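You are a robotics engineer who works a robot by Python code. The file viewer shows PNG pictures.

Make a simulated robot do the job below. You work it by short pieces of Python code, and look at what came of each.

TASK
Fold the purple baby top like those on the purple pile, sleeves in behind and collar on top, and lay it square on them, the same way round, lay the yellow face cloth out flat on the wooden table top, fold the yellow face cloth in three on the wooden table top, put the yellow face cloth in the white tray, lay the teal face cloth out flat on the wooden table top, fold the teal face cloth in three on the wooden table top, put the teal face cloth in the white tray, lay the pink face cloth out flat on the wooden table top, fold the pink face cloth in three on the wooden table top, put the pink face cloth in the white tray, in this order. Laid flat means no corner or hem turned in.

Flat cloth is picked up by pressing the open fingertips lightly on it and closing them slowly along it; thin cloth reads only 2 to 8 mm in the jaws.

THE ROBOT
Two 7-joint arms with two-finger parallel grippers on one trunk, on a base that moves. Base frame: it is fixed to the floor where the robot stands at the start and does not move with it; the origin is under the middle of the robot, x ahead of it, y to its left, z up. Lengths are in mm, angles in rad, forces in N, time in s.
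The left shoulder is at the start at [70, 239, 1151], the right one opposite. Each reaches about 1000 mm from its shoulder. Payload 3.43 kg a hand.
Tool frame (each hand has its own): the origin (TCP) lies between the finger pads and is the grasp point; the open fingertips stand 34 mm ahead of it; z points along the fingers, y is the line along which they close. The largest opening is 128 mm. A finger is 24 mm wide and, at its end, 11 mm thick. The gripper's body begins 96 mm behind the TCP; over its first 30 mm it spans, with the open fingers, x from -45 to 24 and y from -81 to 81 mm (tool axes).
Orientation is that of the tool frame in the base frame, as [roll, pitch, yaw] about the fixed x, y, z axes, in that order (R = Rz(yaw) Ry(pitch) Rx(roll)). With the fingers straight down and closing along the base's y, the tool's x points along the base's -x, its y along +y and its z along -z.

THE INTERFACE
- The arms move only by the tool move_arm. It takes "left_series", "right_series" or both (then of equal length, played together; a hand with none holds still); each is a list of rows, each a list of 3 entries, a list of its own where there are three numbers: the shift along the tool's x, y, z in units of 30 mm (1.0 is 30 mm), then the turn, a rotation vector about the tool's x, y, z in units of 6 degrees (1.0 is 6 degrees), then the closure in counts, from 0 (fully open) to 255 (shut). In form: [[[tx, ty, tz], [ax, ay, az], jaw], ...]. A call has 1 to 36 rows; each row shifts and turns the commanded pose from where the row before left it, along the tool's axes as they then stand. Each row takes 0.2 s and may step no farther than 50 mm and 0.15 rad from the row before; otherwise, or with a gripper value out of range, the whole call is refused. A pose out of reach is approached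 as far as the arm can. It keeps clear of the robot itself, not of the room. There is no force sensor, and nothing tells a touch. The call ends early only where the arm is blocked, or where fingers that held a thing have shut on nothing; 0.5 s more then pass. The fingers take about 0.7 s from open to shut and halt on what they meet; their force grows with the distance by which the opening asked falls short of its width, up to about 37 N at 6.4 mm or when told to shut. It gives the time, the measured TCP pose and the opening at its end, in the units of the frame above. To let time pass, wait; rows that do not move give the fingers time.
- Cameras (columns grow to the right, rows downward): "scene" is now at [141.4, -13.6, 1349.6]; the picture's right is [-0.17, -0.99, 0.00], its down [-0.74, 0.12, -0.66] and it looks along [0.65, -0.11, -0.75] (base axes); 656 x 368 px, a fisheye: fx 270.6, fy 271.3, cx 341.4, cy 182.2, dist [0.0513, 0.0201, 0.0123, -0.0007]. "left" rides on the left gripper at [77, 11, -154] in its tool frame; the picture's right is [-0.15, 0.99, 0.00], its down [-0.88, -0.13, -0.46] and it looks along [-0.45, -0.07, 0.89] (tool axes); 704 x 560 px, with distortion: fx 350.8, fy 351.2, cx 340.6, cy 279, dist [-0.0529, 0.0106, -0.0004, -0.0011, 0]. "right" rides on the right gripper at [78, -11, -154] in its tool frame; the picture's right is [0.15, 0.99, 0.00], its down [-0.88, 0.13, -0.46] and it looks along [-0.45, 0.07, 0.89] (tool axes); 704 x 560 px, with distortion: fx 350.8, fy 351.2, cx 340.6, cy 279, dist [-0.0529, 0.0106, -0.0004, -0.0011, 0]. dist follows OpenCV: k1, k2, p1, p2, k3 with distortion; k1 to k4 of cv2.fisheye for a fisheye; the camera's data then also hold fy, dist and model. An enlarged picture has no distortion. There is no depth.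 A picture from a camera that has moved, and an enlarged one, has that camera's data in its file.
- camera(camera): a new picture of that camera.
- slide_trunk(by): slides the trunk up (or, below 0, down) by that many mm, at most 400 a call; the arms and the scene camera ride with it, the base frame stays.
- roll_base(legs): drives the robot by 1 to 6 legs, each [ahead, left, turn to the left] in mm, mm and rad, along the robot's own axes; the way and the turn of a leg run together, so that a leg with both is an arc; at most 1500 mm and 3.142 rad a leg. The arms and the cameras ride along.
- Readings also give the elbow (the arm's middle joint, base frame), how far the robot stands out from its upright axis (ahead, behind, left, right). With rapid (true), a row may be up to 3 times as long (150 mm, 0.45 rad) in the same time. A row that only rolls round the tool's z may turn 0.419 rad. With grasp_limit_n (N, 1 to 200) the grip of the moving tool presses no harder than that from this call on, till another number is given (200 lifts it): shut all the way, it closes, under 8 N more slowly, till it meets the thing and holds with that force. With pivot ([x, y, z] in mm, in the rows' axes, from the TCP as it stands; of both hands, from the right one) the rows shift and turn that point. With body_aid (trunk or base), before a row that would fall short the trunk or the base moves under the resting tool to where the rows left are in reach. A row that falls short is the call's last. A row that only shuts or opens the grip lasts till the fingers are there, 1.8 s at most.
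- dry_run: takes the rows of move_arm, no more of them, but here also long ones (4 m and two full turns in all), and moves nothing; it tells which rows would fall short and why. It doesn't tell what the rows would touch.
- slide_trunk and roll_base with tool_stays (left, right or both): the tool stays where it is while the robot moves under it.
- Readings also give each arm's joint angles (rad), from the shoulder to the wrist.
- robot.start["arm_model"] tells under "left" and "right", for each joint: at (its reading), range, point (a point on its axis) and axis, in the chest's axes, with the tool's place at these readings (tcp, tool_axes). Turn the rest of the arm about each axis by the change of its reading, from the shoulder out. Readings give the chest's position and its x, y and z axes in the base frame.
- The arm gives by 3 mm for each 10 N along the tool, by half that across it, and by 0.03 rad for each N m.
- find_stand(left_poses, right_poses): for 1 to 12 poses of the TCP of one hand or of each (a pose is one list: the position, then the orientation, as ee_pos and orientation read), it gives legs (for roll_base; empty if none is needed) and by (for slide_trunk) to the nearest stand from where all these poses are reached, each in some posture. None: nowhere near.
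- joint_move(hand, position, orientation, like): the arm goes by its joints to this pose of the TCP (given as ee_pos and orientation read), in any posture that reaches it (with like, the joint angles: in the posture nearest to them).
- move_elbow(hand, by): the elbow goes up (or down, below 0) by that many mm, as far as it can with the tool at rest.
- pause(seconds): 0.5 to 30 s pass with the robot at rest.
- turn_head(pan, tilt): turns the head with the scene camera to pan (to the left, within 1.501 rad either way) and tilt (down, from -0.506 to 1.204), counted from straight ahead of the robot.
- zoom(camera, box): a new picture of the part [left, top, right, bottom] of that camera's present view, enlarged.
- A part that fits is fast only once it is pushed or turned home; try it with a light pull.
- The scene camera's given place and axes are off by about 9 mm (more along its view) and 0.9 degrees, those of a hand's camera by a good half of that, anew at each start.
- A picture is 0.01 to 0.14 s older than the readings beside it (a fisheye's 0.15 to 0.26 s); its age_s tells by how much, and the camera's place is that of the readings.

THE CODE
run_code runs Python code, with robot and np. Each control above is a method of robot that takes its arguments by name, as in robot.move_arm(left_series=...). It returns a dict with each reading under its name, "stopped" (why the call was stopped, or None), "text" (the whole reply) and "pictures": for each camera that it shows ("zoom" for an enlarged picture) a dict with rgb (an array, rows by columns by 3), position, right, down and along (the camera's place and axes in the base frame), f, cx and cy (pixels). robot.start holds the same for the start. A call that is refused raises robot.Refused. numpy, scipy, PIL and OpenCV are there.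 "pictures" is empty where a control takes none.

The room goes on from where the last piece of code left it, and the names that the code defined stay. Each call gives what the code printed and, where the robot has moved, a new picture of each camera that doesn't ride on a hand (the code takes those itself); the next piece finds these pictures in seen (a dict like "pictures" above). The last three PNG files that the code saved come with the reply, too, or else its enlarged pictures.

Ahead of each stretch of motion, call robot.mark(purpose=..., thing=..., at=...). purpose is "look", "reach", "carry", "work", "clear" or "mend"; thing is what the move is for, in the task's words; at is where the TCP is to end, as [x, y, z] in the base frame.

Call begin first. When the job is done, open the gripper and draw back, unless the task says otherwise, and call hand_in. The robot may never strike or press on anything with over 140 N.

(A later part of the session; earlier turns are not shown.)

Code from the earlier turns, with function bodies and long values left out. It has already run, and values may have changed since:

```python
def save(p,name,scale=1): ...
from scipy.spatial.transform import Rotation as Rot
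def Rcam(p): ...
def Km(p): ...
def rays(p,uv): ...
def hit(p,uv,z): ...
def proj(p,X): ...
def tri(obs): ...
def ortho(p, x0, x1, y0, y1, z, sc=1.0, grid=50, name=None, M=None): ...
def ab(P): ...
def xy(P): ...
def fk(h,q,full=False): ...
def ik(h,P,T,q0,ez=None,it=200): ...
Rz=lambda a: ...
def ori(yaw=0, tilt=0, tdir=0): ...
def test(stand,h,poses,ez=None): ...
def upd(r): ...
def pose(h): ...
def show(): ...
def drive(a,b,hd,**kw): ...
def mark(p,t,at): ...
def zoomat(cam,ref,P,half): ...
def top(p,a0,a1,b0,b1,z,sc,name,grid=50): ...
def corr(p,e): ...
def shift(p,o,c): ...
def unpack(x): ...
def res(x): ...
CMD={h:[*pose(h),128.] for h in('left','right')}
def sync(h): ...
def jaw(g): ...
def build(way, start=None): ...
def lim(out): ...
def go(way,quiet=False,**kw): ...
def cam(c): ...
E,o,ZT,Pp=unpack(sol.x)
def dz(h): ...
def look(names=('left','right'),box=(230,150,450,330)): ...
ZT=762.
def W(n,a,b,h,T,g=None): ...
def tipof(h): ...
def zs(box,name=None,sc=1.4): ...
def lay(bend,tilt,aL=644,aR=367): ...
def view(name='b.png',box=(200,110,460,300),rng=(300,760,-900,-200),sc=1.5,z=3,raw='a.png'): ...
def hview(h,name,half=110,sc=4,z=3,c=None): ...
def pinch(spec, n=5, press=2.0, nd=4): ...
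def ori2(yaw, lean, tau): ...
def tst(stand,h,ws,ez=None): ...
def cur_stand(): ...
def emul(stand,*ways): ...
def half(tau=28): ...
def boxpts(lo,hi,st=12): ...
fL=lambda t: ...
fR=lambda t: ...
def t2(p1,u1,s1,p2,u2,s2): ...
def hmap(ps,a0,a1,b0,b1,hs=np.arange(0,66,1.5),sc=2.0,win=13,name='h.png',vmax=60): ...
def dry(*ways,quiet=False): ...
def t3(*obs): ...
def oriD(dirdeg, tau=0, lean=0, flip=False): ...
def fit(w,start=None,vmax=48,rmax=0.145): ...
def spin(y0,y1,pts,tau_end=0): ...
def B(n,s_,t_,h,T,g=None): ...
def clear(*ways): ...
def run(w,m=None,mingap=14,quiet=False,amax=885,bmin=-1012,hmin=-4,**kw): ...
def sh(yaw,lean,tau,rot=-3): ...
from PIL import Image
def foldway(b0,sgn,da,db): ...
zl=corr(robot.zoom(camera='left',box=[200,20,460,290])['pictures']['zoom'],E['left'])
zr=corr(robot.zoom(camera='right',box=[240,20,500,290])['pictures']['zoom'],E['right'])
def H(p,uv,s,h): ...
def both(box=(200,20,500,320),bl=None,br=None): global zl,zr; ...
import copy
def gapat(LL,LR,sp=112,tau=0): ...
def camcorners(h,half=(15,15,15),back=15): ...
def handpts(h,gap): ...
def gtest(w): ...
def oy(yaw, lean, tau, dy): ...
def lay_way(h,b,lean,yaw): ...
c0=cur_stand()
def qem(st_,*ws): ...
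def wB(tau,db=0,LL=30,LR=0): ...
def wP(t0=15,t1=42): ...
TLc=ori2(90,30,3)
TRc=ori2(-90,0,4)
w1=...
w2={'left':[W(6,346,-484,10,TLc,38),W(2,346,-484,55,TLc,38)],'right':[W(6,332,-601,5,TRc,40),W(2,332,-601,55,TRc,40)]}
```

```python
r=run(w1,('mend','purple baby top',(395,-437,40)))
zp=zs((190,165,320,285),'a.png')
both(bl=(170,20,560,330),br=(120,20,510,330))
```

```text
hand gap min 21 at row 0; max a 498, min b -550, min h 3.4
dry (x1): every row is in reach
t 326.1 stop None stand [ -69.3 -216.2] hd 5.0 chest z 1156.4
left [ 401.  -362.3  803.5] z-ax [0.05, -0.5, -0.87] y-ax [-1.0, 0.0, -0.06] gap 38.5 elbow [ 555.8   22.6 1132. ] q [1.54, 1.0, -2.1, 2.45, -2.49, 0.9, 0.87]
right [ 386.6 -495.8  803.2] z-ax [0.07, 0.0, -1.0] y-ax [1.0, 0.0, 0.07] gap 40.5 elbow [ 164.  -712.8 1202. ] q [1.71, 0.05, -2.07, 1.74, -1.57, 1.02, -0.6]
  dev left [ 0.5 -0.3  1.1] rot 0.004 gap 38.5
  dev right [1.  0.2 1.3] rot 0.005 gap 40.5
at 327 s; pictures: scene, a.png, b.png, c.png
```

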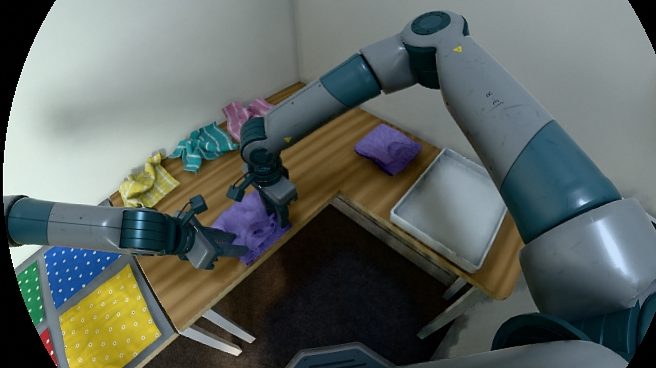

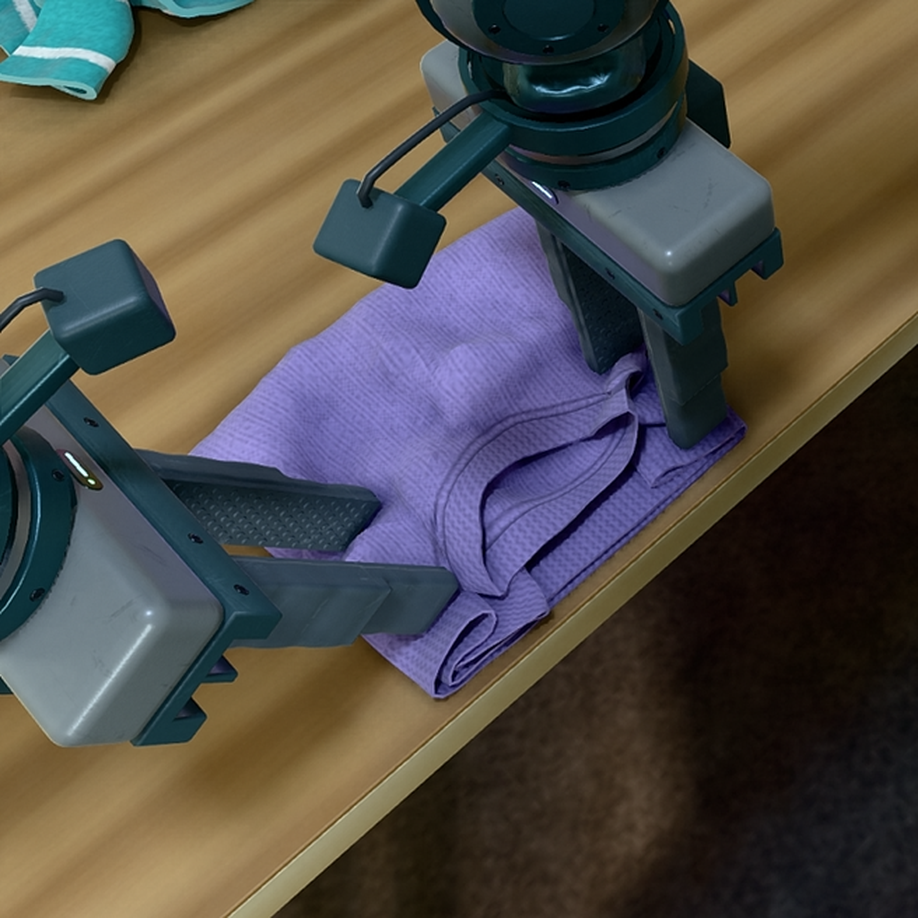

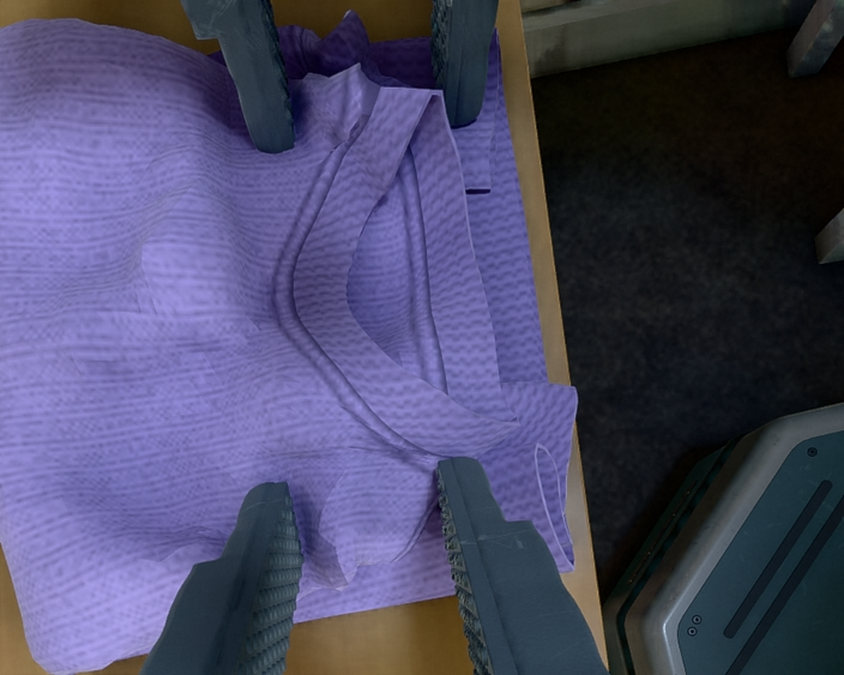

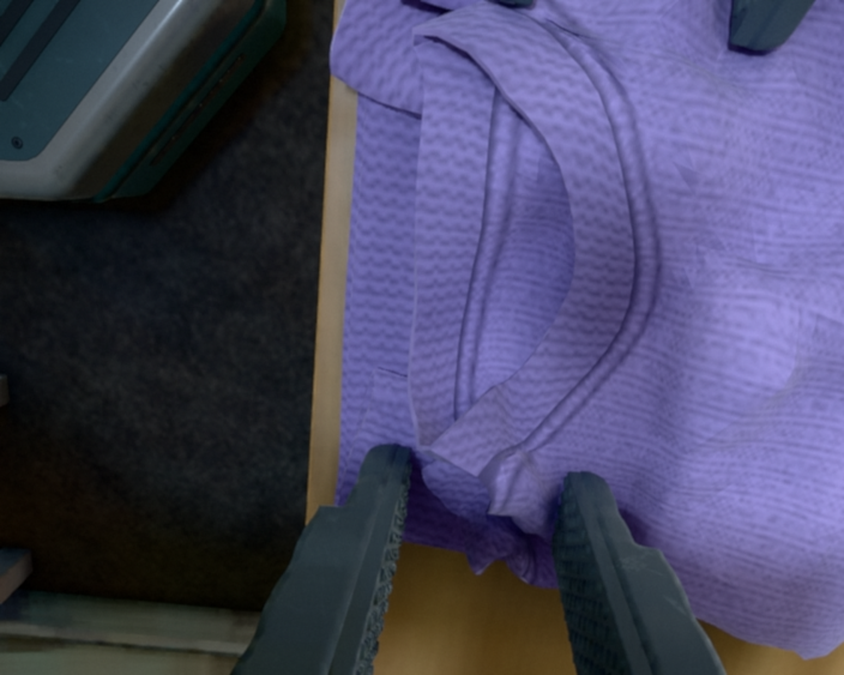

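```python
print('edge L cam',[H(zl,uv,1.2,0) for uv in [(521,10),(545,200),(570,380),(605,650)]])
print('edge R cam',[H(zr,uv,1.2,0) for uv in [(333,20),(320,260),(306,510)]])
print('Lpoint',t3((zl,(518,420),1.2),(zr,(413,36),1.2),(zp,(503,598),1.4)))
print('Rpoint',t3((zl,(438,93),1.2),(zr,(428,447),1.2),(zp,(634,412),1.4)))
print('Rsh',t3((zl,(361,64),1.2),(zr,(490,513),1.2)))
print('hemL',t3((zl,(572,572),1.2),(zp,(438,697),1.4)))
print('hemR',t3((zl,(499,30),1.2),(zp,(746,428),1.4)))
top(zl,325,560,-560,-325,ZT+14,3.4,'a.png',grid=25)
top(zp,325,560,-560,-325,ZT+14,3.4,'b.png',grid=25)
```

```text
edge L cam [array([ 340., -519.]), array([ 341., -461.]), array([ 342., -408.]), array([ 343., -331.])]
edge R cam [array([ 342., -394.]), array([ 341., -442.]), array([ 340., -510.])]
Lpoint (array([ 359.5, -395.7,   16.6]), [0.4, 0.5, 0.3])
Rpoint (array([ 370.5, -473.3,   39.2]), [1.8, 0.5, 1.3])
Rsh (array([ 388.3, -493.1,   26.5]), [0.9, 0.9])
hemL (array([ 350.2, -355.5,    9.9]), [1.6, 1.6])
hemR (array([ 348.9, -507.4,    9.7]), [0.7, 0.7])
at 327 s; pictures: a.png, b.png
```

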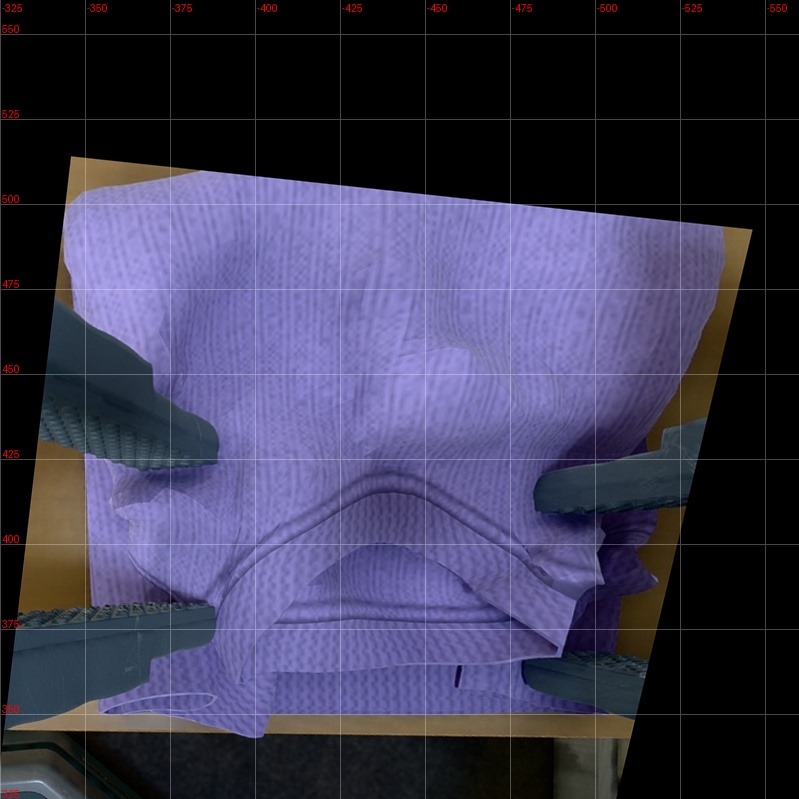

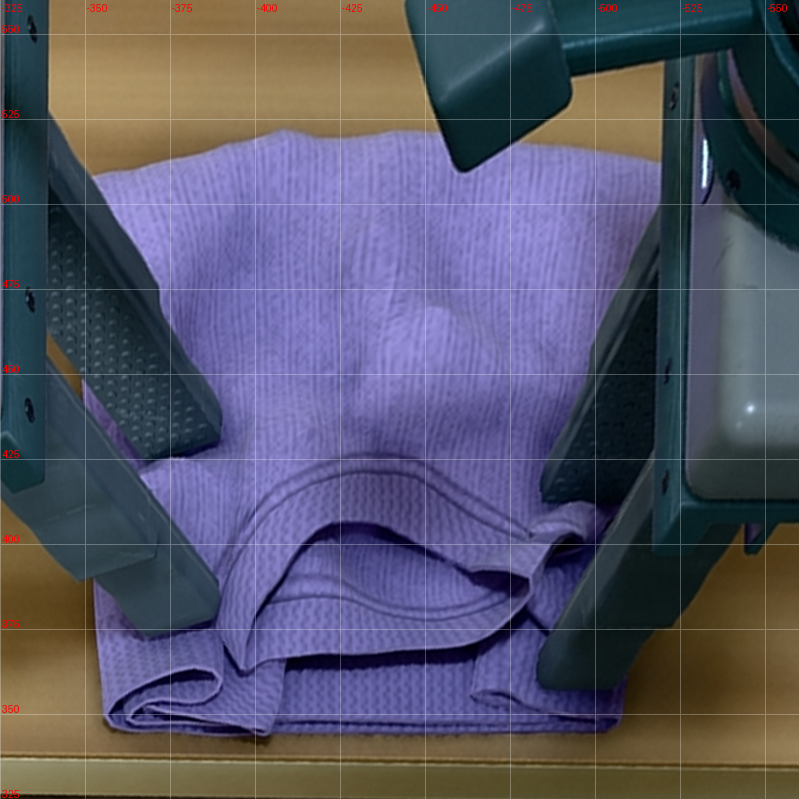

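```python
w2={'left':[W(1,401,-381,9.5,TLc,38),W(3,388,-445,9.5,TLc,38),W(3,346,-484,9.5,TLc,38)],'right':[W(1,387,-498,4.5,TRc,40),W(3,374,-562,4.5,TRc,40),W(3,332,-601,4.5,TRc,40)]}
r=run(w2,('carry','purple baby top',(340,-542,40)))
zp=zs((225,150,355,270),'a.png')
both(bl=(130,20,560,360),br=(120,20,550,360))
```

```text
hand gap min 23 at row 0; max a 478, min b -655, min h 1.9
dry (x1): every row is in reach
t 329.9 stop None stand [ -69.4 -216.3] hd 5.0 chest z 1155.1
left [ 344.  -467.2  802.5] z-ax [0.05, -0.5, -0.87] y-ax [-1.0, 0.0, -0.06] gap 38.5 elbow [ 562.9 -124.5 1107. ] q [1.47, 0.66, -1.97, 2.36, -2.48, 1.07, 1.08]
right [ 330.4 -599.8  802.5] z-ax [0.08, 0.0, -1.0] y-ax [1.0, 0.0, 0.08] gap 40.7 elbow [  87.  -785.6 1213. ] q [1.75, 0.29, -2.14, 1.86, -1.61, 0.97, -0.72]
  dev left [-0.5 -0.2  1.6] rot 0.004 gap 38.5
  dev right [0.8 1.2 2.1] rot 0.008 gap 40.7
at 331 s; pictures: scene, a.png, b.png, c.png
```

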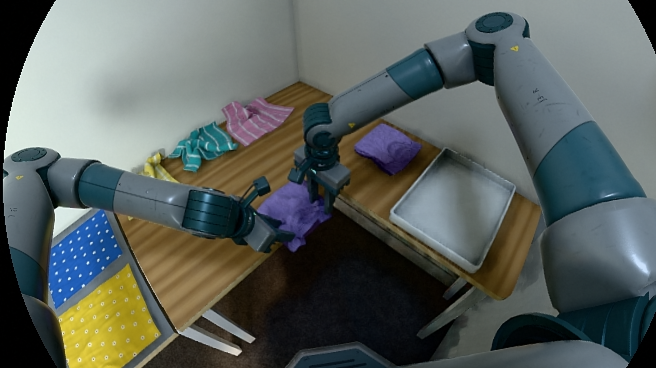

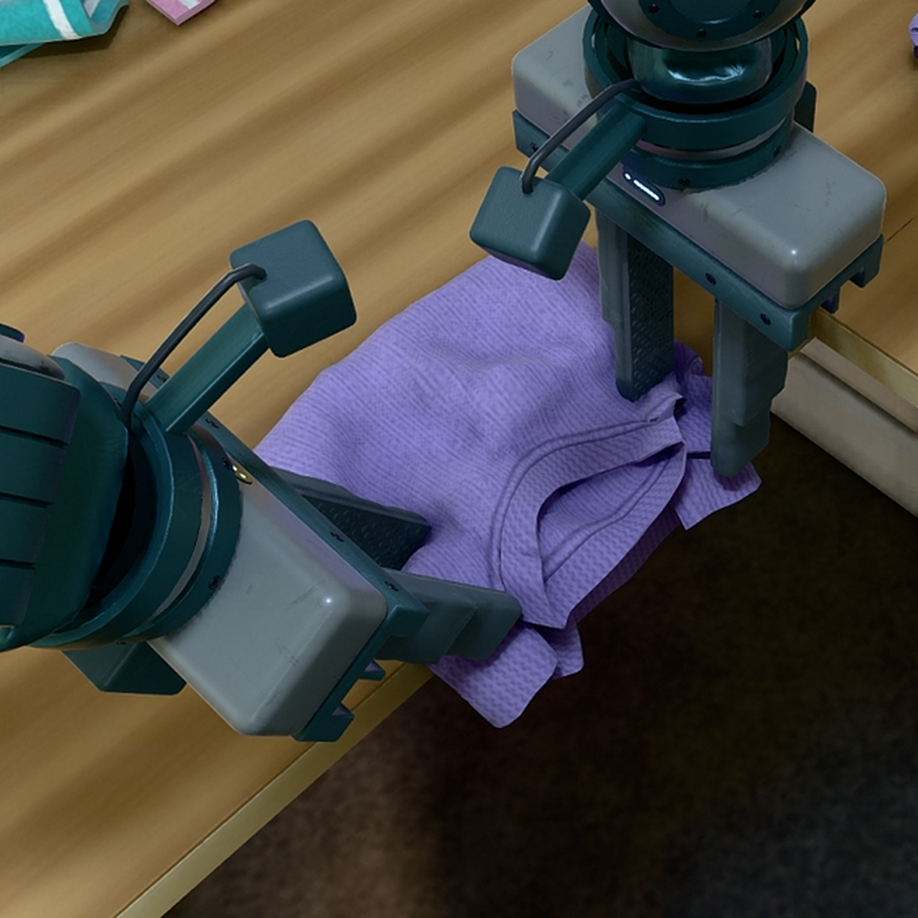

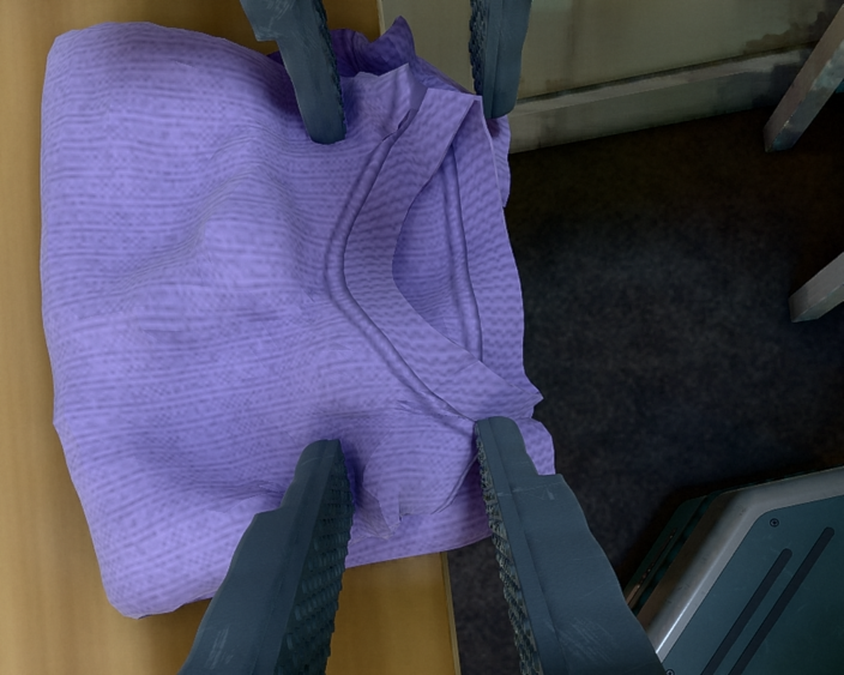

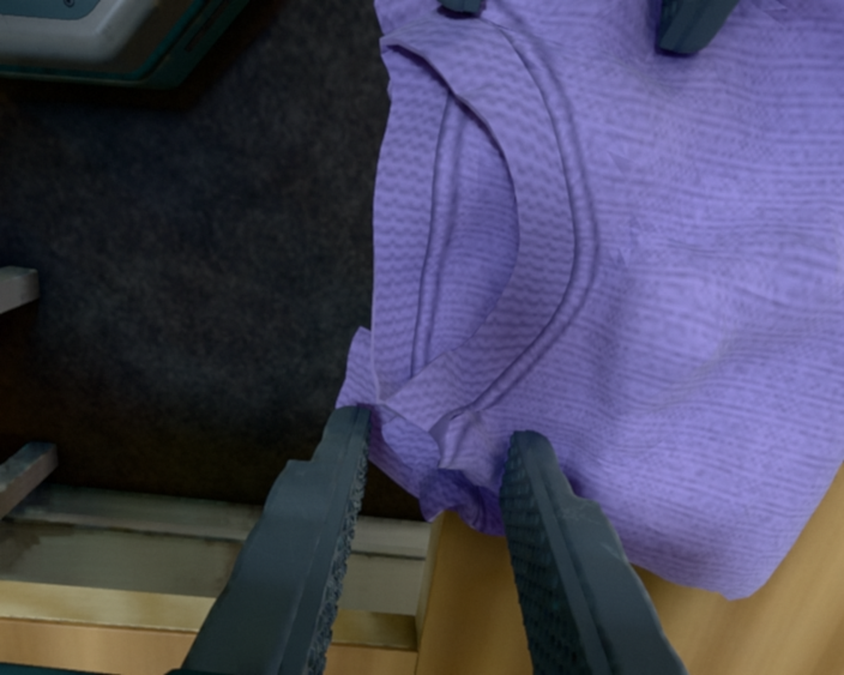

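```python
print('R strip inner',t3((zl,(507,205),1.2),(zr,(360,327),1.2),(zp,(688,528),1.4)))
print('Lpoint',t3((zl,(542,398),1.2),(zr,(381,42),1.2),(zp,(563,628),1.4)))
print('Rpoint',t3((zl,(478,97),1.2),(zr,(383,403),1.2),(zp,(682,442),1.4)))
print('Rsh',t3((zl,(408,63),1.2),(zr,(440,467),1.2)))
print('Rcuff',t3((zl,(402,16),1.2),(zr,(430,522),1.2)))
for h_ in (0,-10,-20,-30,-40): print(h_,'hemL',H(zp,(502,727),1.4,h_),'hemR',H(zp,(760,482),1.4,h_),'Lcuff',H(zp,(582,672),1.4,h_))
print('edge',H(zl,(445,570),1.2,0),H(zl,(382,15),1.2,0),H(zr,(432,540),1.2,0),'corner',H(zr,(417,652),1.2,0),H(zr,(20,620),1.2,0))
print('fold',[H(zl,uv,1.2,15) for uv in [(52,40),(42,200),(55,420),(115,610)]])
```

```text
R strip inner (array([ 306., -567.,   -5.]), [1.6, 1.5, 0.8])
Lpoint (array([ 304.8, -499.1,    9. ]), [1.6, 1.1, 0.8])
Rpoint (array([ 313.4, -575. ,   38.5]), [1.5, 1.6, 0.9])
Rsh (array([ 331., -597.,   26.]), [1.0, 1.0])
Rcuff (array([ 331.6, -619. ,   17.3]), [1.4, 1.4])
0 hemL [ 298. -461.] hemR [ 298. -599.] Lcuff [ 291. -494.]
-10 hemL [ 302. -463.] hemR [ 302. -604.] Lcuff [ 296. -498.]
-20 hemL [ 307. -465.] hemR [ 307. -609.] Lcuff [ 301. -501.]
-30 hemL [ 312. -468.] hemR [ 311. -614.] Lcuff [ 305. -504.]
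-40 hemL [ 316. -470.] hemR [ 316. -618.] Lcuff [ 310. -507.]
edge [ 341. -450.] [ 337. -635.] [ 337. -636.] corner [ 339. -684.] [ 199. -682.]
fold [array([ 445., -639.]), array([ 455., -586.]), array([ 457., -513.]), array([ 444., -451.])]
at 331 s; pictures: none, as the robot has not moved
```

```python
def WL(n,h,al,hl,b,tau,g,lean=None,gc=None):
    "waypoint by the inner tip edge of the lower (near) finger"
    lean={'left':31,'right':0}[h] if lean is None else lean
    t=np.radians(tau); ld=12*np.sin(np.radians(abs(lean))); gg=g if gc is None else gc
    return W(n,al+gg/2*np.cos(t)-ld*np.sin(t),b,hl+gg/2*np.sin(t)+ld*np.cos(t),ori2(90 if h=='left' else -90,lean,tau),g)
EE={'left':341,'right':338}; BB={'left':-485,'right':-597}
wa={h:[WL(3,h,EE[h]-72,8,BB[h],16,98),WL(3,h,EE[h]-62,-36,BB[h],36,116),WL(3,h,EE[h]-30,-56,BB[h],52,120),WL(2,h,EE[h]-8,-52,BB[h],52,120)] for h in EE}
wb={h:[WL(2,h,EE[h]-11,-26,BB[h],52,86),WL(2,h,EE[h]-6,0,BB[h],52,50),WL(2,h,EE[h]-3,3,BB[h],52,25),WL(3,h,EE[h]-3,3,BB[h],52,0,gc=8),WL(1,h,EE[h]-3,3,BB[h],52,0,gc=8)] for h in EE}
wc={h:[W(4,372,BB[h],85,ori2(y,l,38),0),W(5,425,BB[h],175,ori2(y,l,15),0)] for h,y,l in (('left',90,31),('right',-90,0))}
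print(dry(wa,wb,wc)); clear(wa,wb,wc)
```

```text
dry (x1): left hand would fall short: row 26 (row 26: joint 4 at its end (1 is at the shoulder); short by 26.0 mm and 0.087 rad; another posture of the arm reaches the last pose; with body_aid the robot looks for a place from which the rows are in reach)
False
hand gap min 20 at row 24; max a 480, min b -655, min h -64.7
at 332 s; pictures: scene
```

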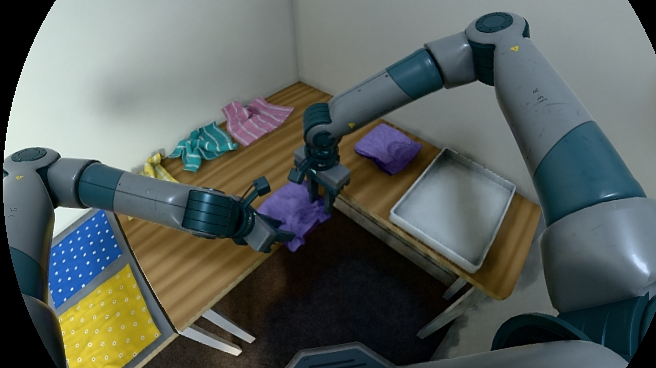

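```python
def sweep(*ways):
    "yield (row,hand,points in a,b,h)"
    sv=copy.deepcopy(CMD); cur={h:[np.array(CMD[h][0]),np.array(CMD[h][1]),CMD[h][2]] for h in CMD}; k=0; out=[]
    for w in ways:
        for h,ws in w.items():
            kk=k
            for n,P,T,g in ws:
                P0,T0,g0=cur[h]; g=g0 if g is None else g
                rv=Rot.from_matrix(T0.T@T).as_rotvec()
                for i in range(1,n+1):
                    f=i/n; Pi=P0+(P-P0)*f; Ti=T0@Rot.from_rotvec(rv*f).as_matrix(); gi=g0+(g-g0)*f
                    out.append((kk,h,Pi+np.array(handpts(h,max(gi,2)))@Ti.T-[0,0,ZT])); kk+=1
                cur[h]=[np.array(P),np.array(T),g]
        k=kk
    return out
for k,h,X in sweep(wa,wb):
    m=(X[:,2]<0)
    if m.any(): print(k,h,'below top: max a %.0f min b %.0f'%(X[m,0].max(),X[m,1].min()),end='; ')
r=run(wa,('reach','purple baby top',(342,-540,15)),hmin=-75)
zp=zs((225,150,375,300),'a.png')
both(bl=(100,20,600,420),br=(100,20,600,420))
```

```text
3 left below top: max a 272 min b -488; 4 left below top: max a 275 min b -495; 5 left below top: max a 279 min b -495; 6 left below top: max a 289 min b -495; 7 left below top: max a 300 min b -495; 8 left below top: max a 311 min b -495; 9 left below top: max a 322 min b -495; 10 left below top: max a 333 min b -495; 3 right below top: max a 269 min b -609; 4 right below top: max a 272 min b -609; 5 right below top: max a 276 min b -609; 6 right below top: max a 286 min b -609; 7 right below top: max a 297 min b -609; 8 right below top: max a 308 min b -609; 9 right below top: max a 319 min b -609; 10 right below top: max a 330 min b -609; 11 left below top: max a 332 min b -495; 12 left below top: max a 330 min b -495; 13 left below top: max a 332 min b -495; 14 left below top: max a 328 min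 b -495; 15 left below top: max a 330 min b -488; 16 left below top: max a 331 min b -488; 17 left below top: max a 332 min b -482; 18 left below top: max a 333 min b -482; 19 left below top: max a 333 min b -482; 20 left below top: max a 333 min b -482; 11 right below top: max a 328 min b -609; 12 right below top: max a 327 min b -609; 13 right below top: max a 330 min b -609; 14 right below top: max a 325 min b -609; 15 right below top: max a 327 min b -609; 16 right below top: max a 328 min b -609; 17 right below top: max a 329 min b -609; 18 right below top: max a 330 min b -609; 19 right below top: max a 330 min b -609; 20 right below top: max a 330 min b -609; hand gap min 20 at row 10; max a 422, min b -655, min h -64.7
dry (x1): every row is in reach
t 335.5 stop None stand [ -69.4 -216.2] hd 5.0 chest z 1156.1
left [ 341.  -468.6  779.1] z-ax [0.67, -0.51, -0.53] y-ax [-0.62, 0.0, -0.79] gap 118.6 elbow [ 466.  -348.6 1087. ] q [1.47, 0.06, -2.45, 2.34, -2.85, 1.96, 1.43]
right [ 339.5 -598.3  778. ] z-ax [0.79, 0.01, -0.61] y-ax [0.61, -0.0, 0.79] gap 118.6 elbow [-134.4 -772.2  879. ] q [0.67, 0.63, -1.18, 2.17, -2.83, 1.03, -0.84]
  dev left [-1.1 -1.1  0.1] rot 0.003 gap 118.6
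  dev right [-0.7 -1.3 -0.2] rot 0.007 gap 118.6
at 336 s; pictures: scene, a.png, b.png, c.png
```

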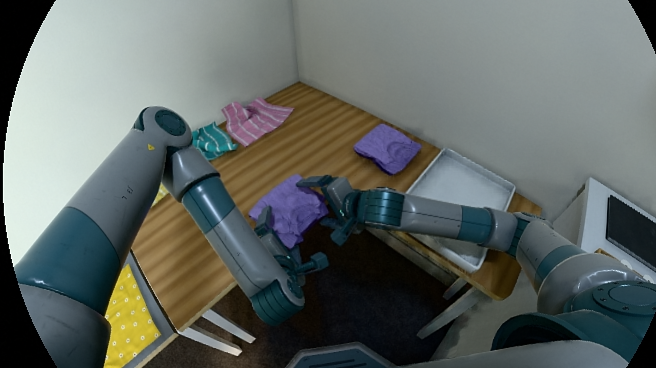

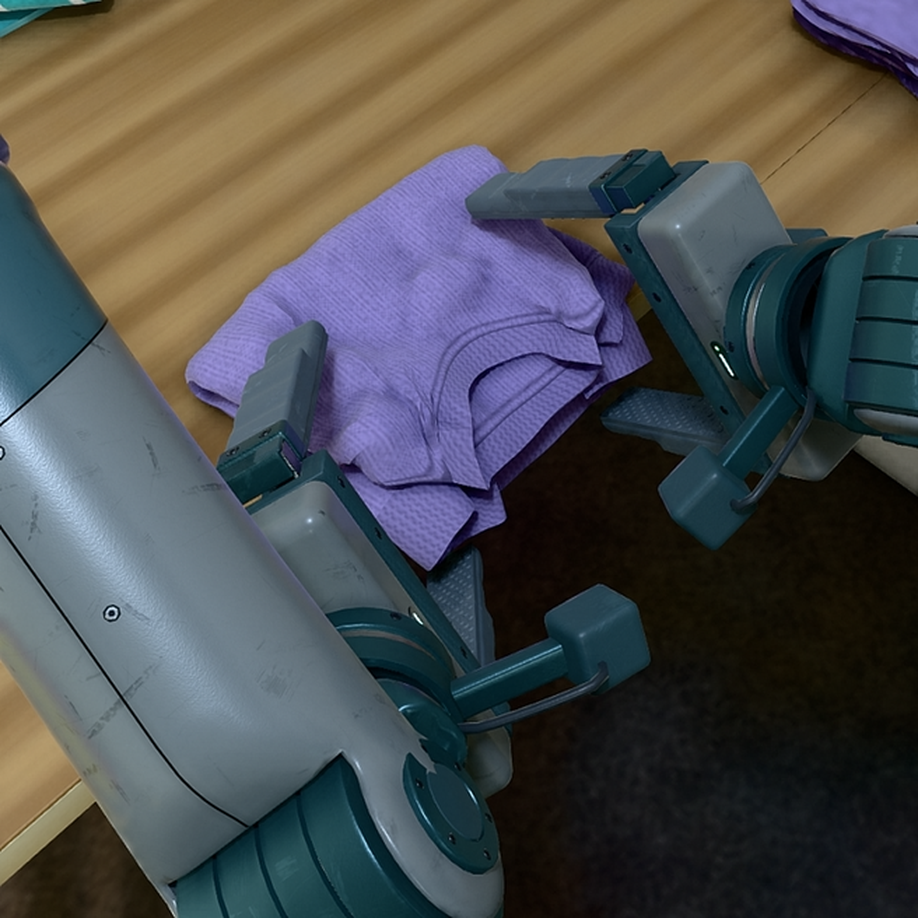

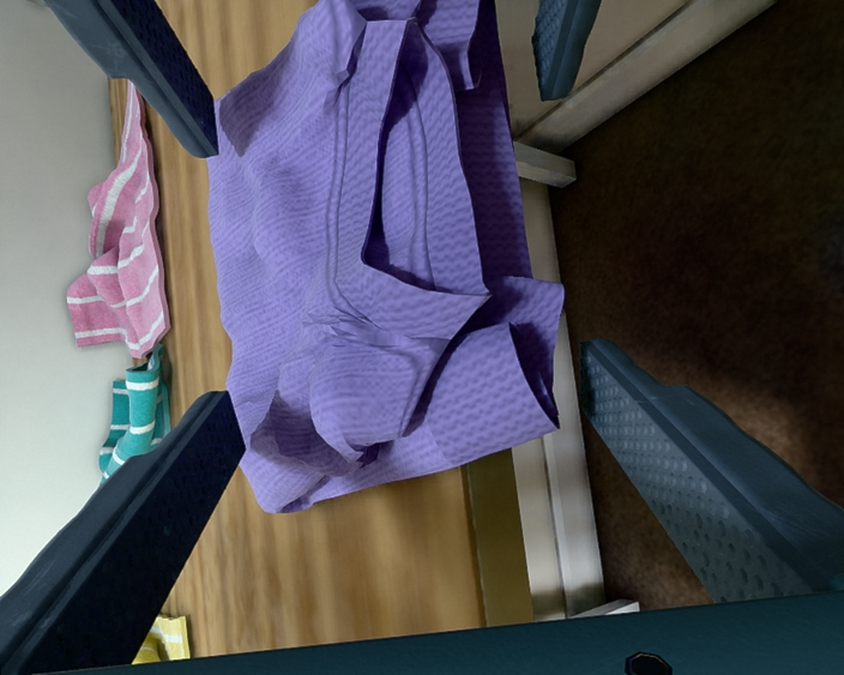

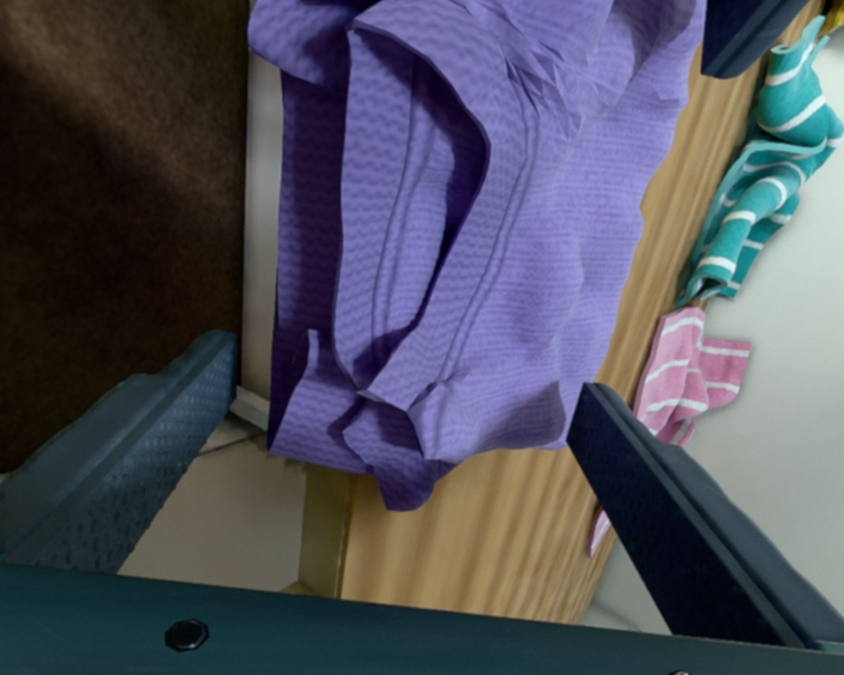

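```python
r=run(wb,('reach','purple baby top',(312,-540,27)),hmin=-75)
zp=zs((225,150,375,300),'a.png')
both(bl=(170,20,560,330),br=(120,20,510,330))
```

```text
hand gap min 20 at row 2; max a 414, min b -651, min h -60.7
dry (x1): every row is in reach
t 337.8 stop None stand [ -69.3 -216.2] hd 5.0 chest z 1156.9
left [ 312.  -469.2  790.7] z-ax [0.68, -0.51, -0.52] y-ax [-0.61, 0.0, -0.79] gap 7.5 elbow [ 434.9 -384.  1094. ] q [1.48, -0.05, -2.45, 2.36, -2.74, 2.02, 1.52]
right [ 310.3 -597.6  792. ] z-ax [0.8, 0.01, -0.6] y-ax [0.6, 0.0, 0.8] gap 7.9 elbow [-159.8 -777.8  886. ] q [0.65, 0.69, -1.17, 2.26, -2.85, 1.05, -0.83]
  dev left [-0.7 -1.7  0.8] rot 0.008 gap 7.5
  dev right [-0.4 -0.6  2.9] rot 0.015 gap 7.9
at 338 s; pictures: scene, a.png, b.png, c.png
```

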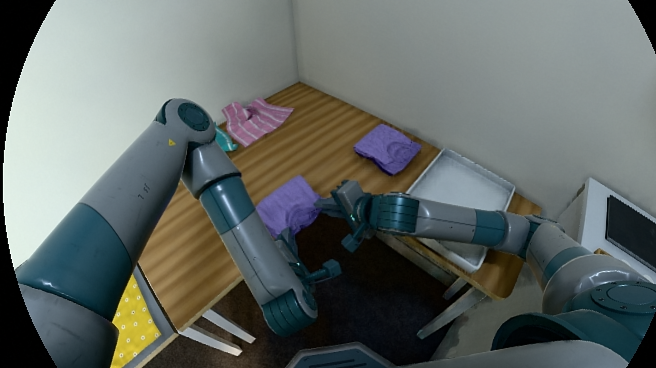

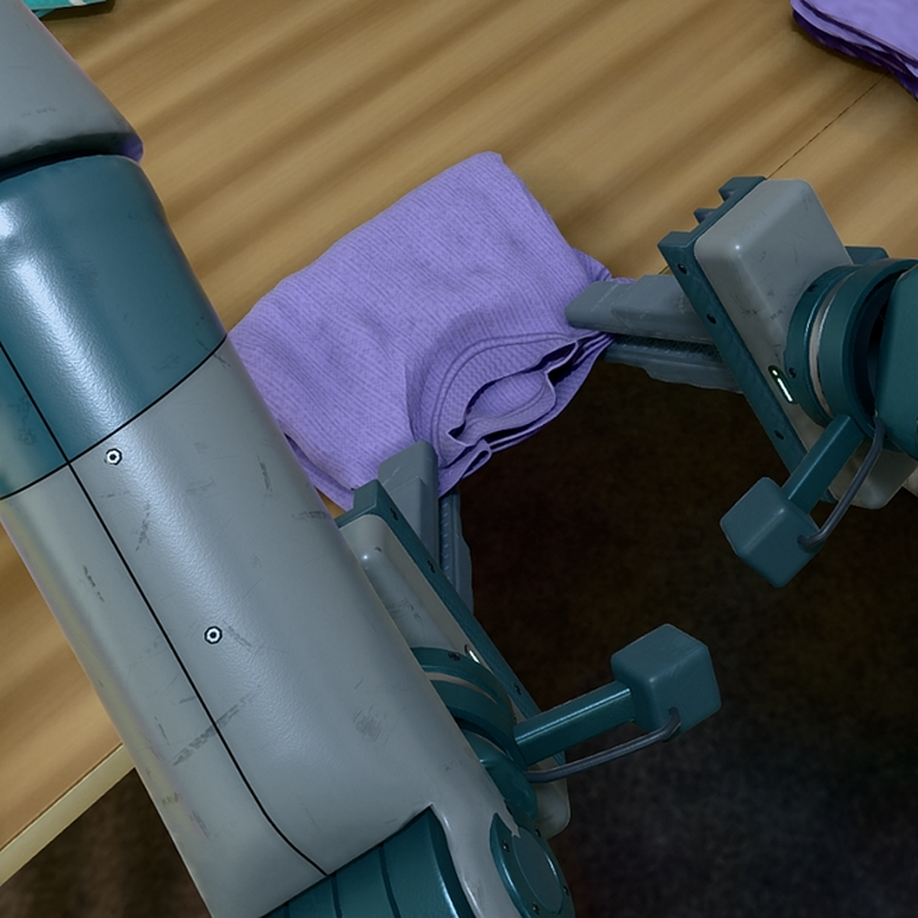

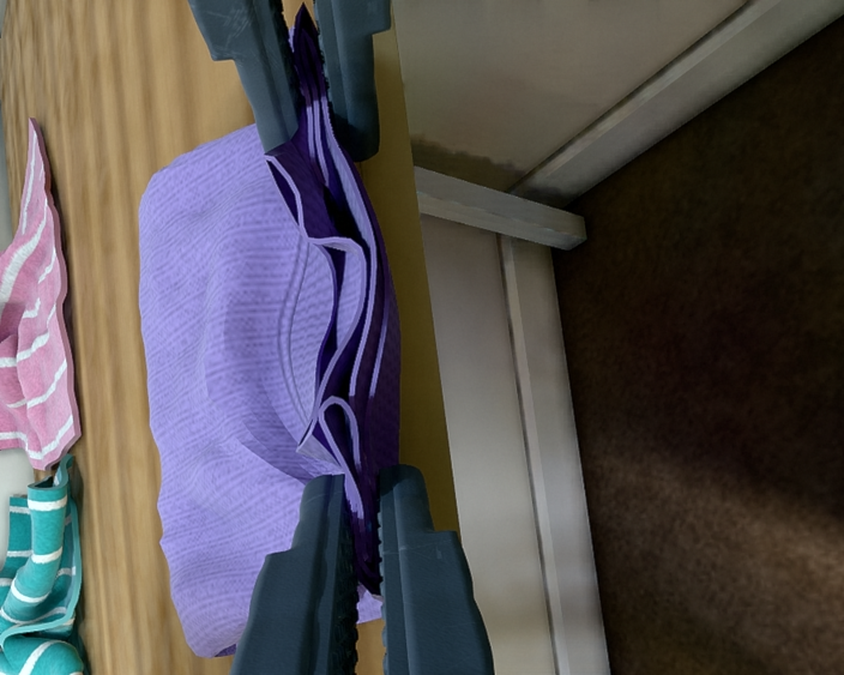

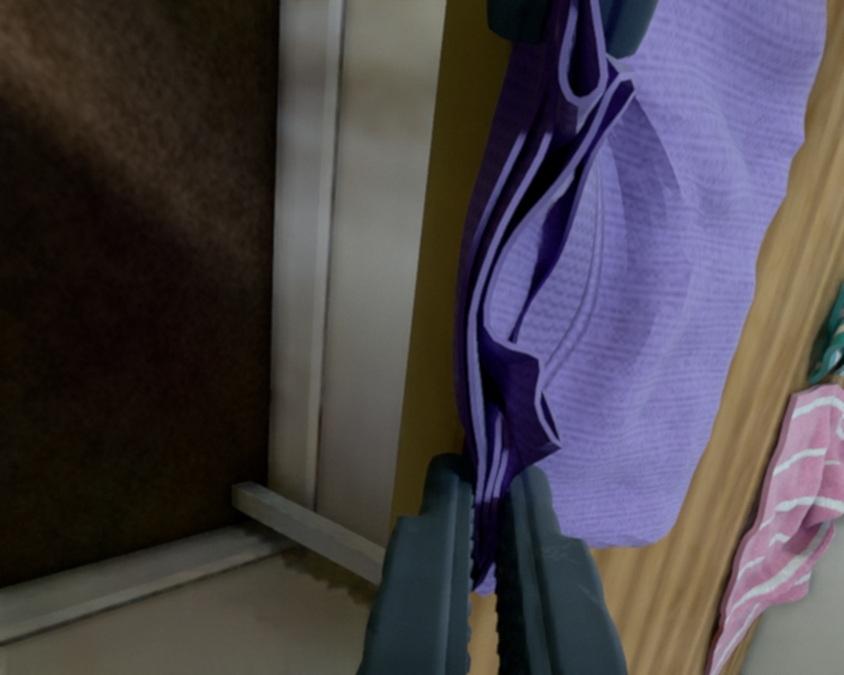

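```python
HL=(('left',90,31),('right',-90,0))
wc={h:[W(2,345,BB[h]-4,45,ori2(y,l,47),0),W(3,385,BB[h]-40,115,ori2(y,l,32),0),W(4,415,BB[h]-150,180,ori2(y,l,14),0)] for h,y,l in HL}
r=run(wc,('carry','purple baby top',(407,-690,210)),hmin=-20)
zp=zs((260,90,460,250),'a.png')
pl=cam('left'); pr=cam('right')
Image.fromarray(np.hstack([pl['rgb'],pr['rgb']])).save('c.png')
```

```text
hand gap min 20 at row 1; max a 472, min b -801, min h -2.5
dry (x1): every row is in reach
t 340.9 stop None stand [ -69.4 -216.2] hd 5.0 chest z 1155.9
left [ 407.4 -619.4  970. ] z-ax [0.21, -0.51, -0.83] y-ax [-0.97, 0.0, -0.24] gap 7.0 elbow [ 514.8 -227.7 1300. ] q [1.96, 0.37, -2.02, 2.02, -1.99, 0.93, 0.91]
right [ 406.2 -747.3  975. ] z-ax [0.24, 0.0, -0.97] y-ax [0.97, -0.0, 0.24] gap 7.5 elbow [  36.8 -817.4 1091. ] q [1.37, 0.43, -1.1, 1.55, -1.86, 1.71, -1.26]
  dev left [-0.6 -1.9 -0.3] rot 0.003 gap 7.0
  dev right [-0.6 -0.3  0. ] rot 0.003 gap 7.5
at 342 s; pictures: scene, a.png, c.png
```

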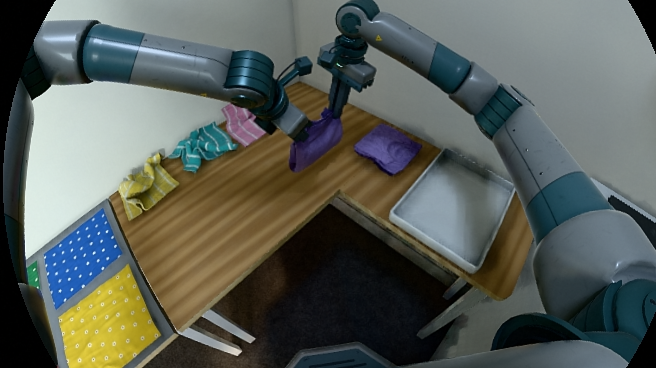

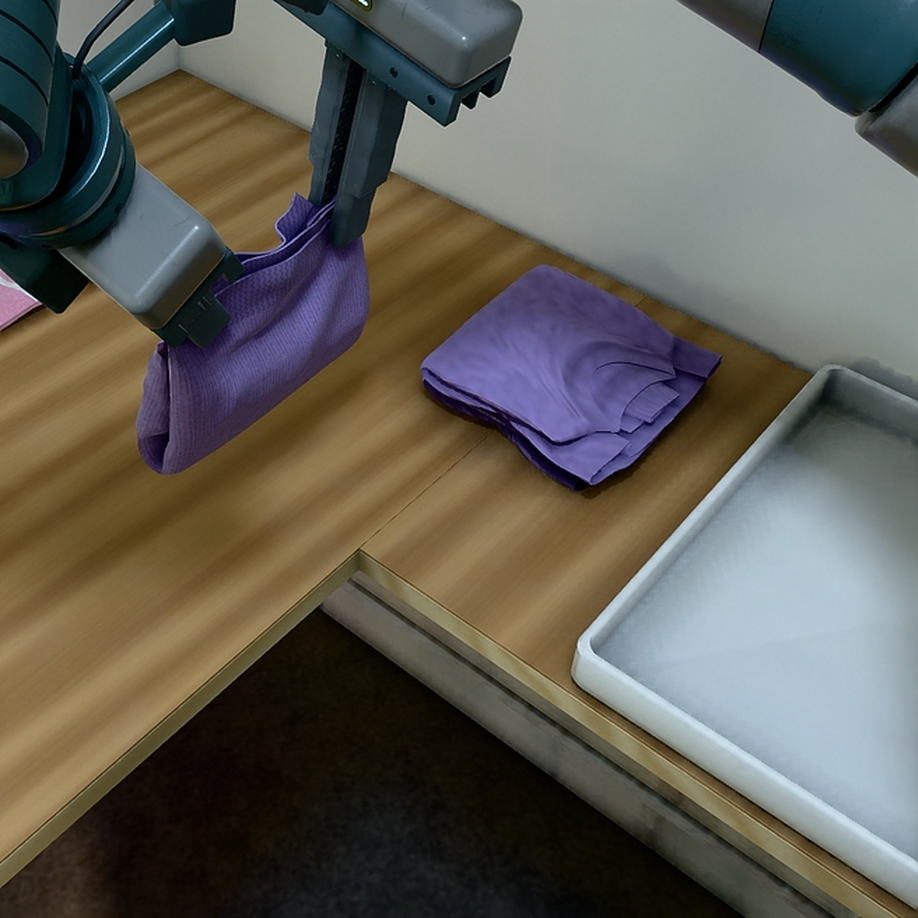

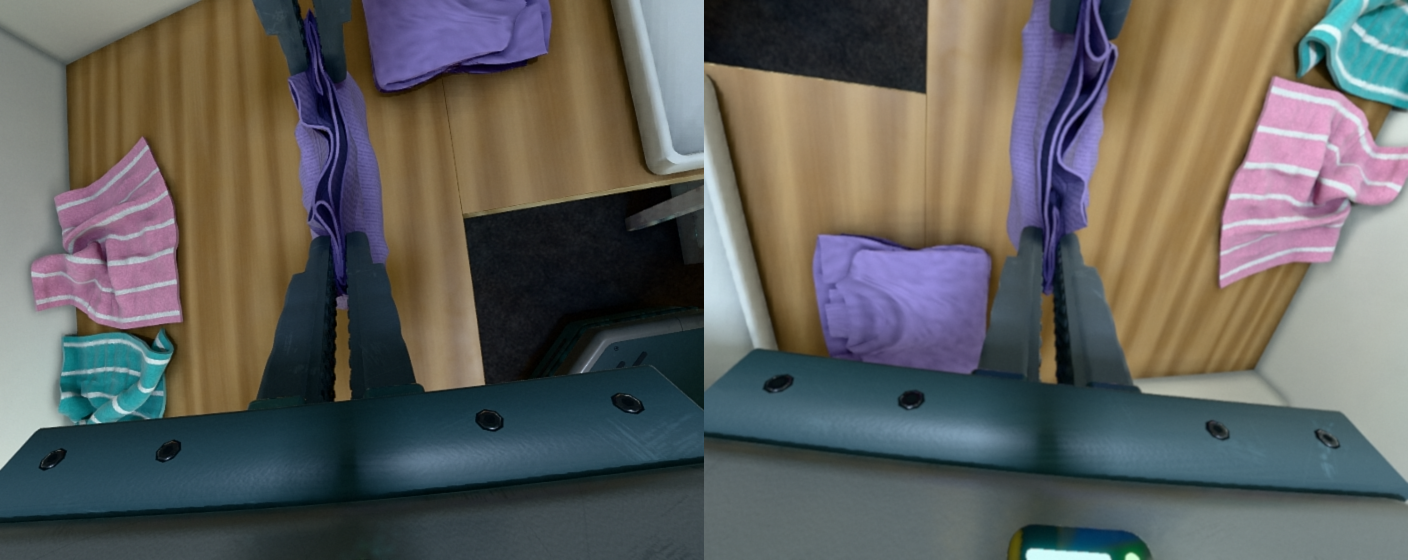

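```python
zp=zs((345,112,430,187),'a.png')
zr=corr(robot.zoom(camera='right',box=[95,215,305,385])['pictures']['zoom'],E['right']); save(zr,'b.png',1.2)
zl=corr(robot.zoom(camera='left',box=[355,0,565,140])['pictures']['zoom'],E['left']); save(zl,'c.png',1.2)
```

```text
at 342 s; pictures: a.png, b.png, c.png
```

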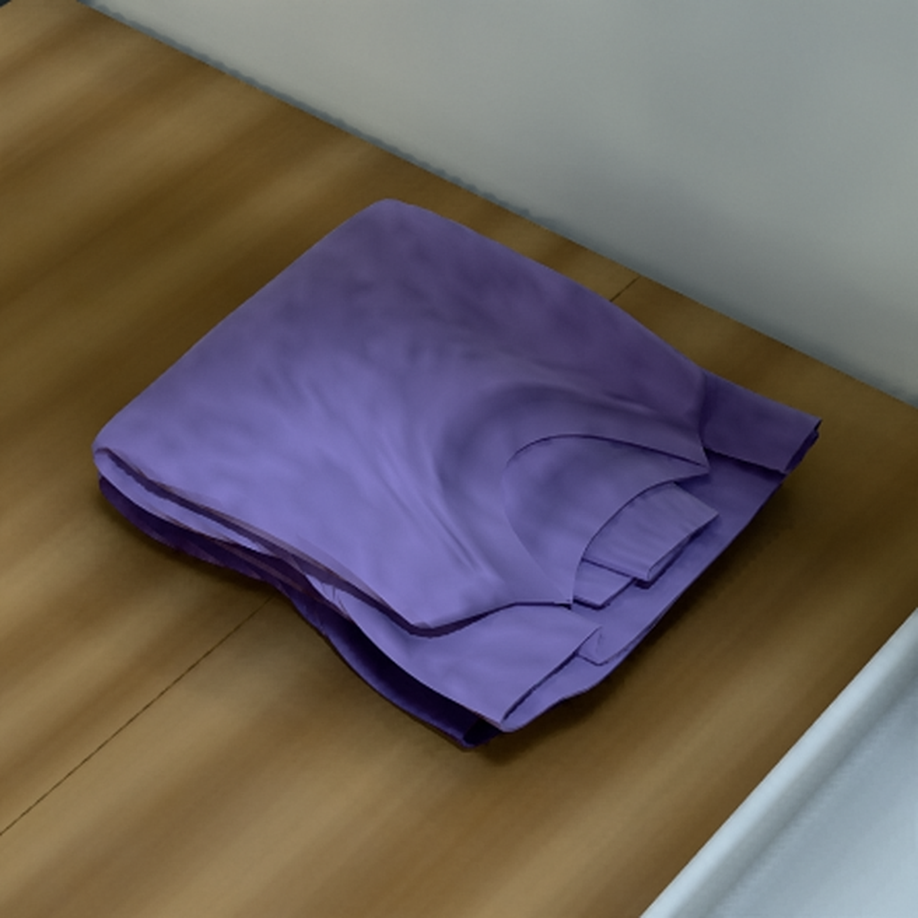

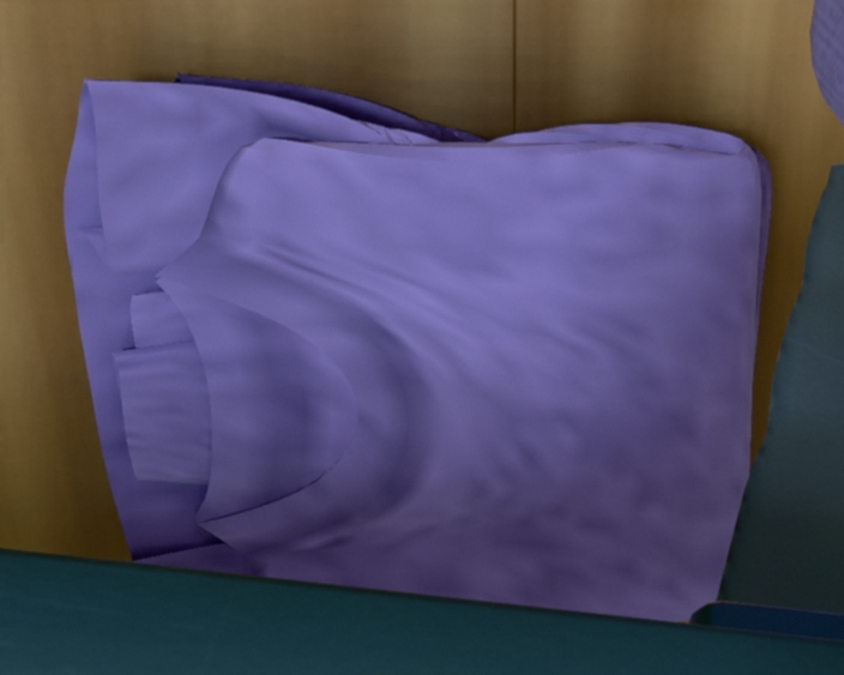

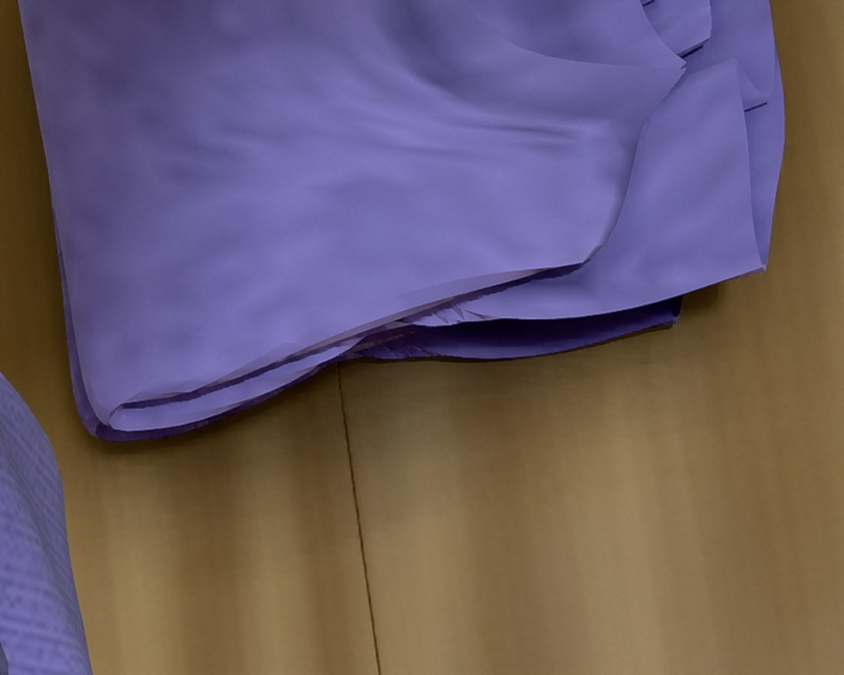

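```python
print('hemL',t3((zp,(507,728),1.4),(zr,(85,80),1.2),(zl,(766,268),1.2)))
print('lower hemL',t3((zp,(465,748),1.4),(zr,(177,76),1.2),(zl,(676,323),1.2)))
print('collarL',t3((zp,(570,604),1.4),(zr,(156,277),1.2),(zl,(685,67),1.2)))
print('collarR',t3((zp,(709,473),1.4),(zr,(198,523),1.2)))
print('shoulderL',t3((zp,(420,630),1.4),(zr,(262,140),1.2),(zl,(585,262),1.2)))
print('foldL',t3((zp,(100,450),1.4),(zr,(745,150),1.2),(zl,(110,412),1.2)))
print('cuff',t3((zp,(648,580),1.4),(zr,(114,352),1.2),(zl,(708,40),1.2)))
for h_ in (15,20,25,30): print(h_,'hemR',H(zp,(820,419),1.4,h_),'foldR',H(zp,(385,200),1.4,h_))
top(zr,215,440,-1020,-790,ZT+25,3.4,'a.png',grid=25)
top(zp,215,440,-1020,-790,ZT+25,3.4,'b.png',grid=25)
zq=zs((260,90,360,190),'c.png')
print('tray corners',[H(seen['scene'] if False else corr(seen['scene'],E['scene']),uv,1,45) for uv in [(445,148),(517,181),(473,268),(390,212)]])
```

```text
hemL (array([ 243.7, -807.9,   28.8]), [0.7, 1.3, 1.9])
lower hemL (array([ 257. , -814.1,    6.5]), [0.5, 1.8, 1.9])
collarL (array([ 254.3, -856.2,   34.3]), [0.4, 1.5, 1.5])
collarR (array([ 254.8, -936.1,   30.1]), [1.0, 1.0])
shoulderL (array([ 280.8, -818.9,   34.3]), [0.6, 1.3, 1.9])
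foldL (array([ 393.5, -816.1,   38. ]), [0.4, 1.2, 1.5])
cuff (array([ 243.5, -875. ,   30.9]), [5.3, 5.7, 10.9])
15 hemR [ 247. -996.] foldR [ 415. -999.]
20 hemR [ 246. -990.] foldR [ 411. -994.]
25 hemR [ 244. -984.] foldR [ 408. -988.]
30 hemR [ 242. -978.] foldR [ 405. -982.]
tray corners [array([  173., -1000.]), array([  -74., -1030.]), array([ -64., -677.]), array([ 175., -682.])]
at 342 s; pictures: a.png, b.png, c.png
```

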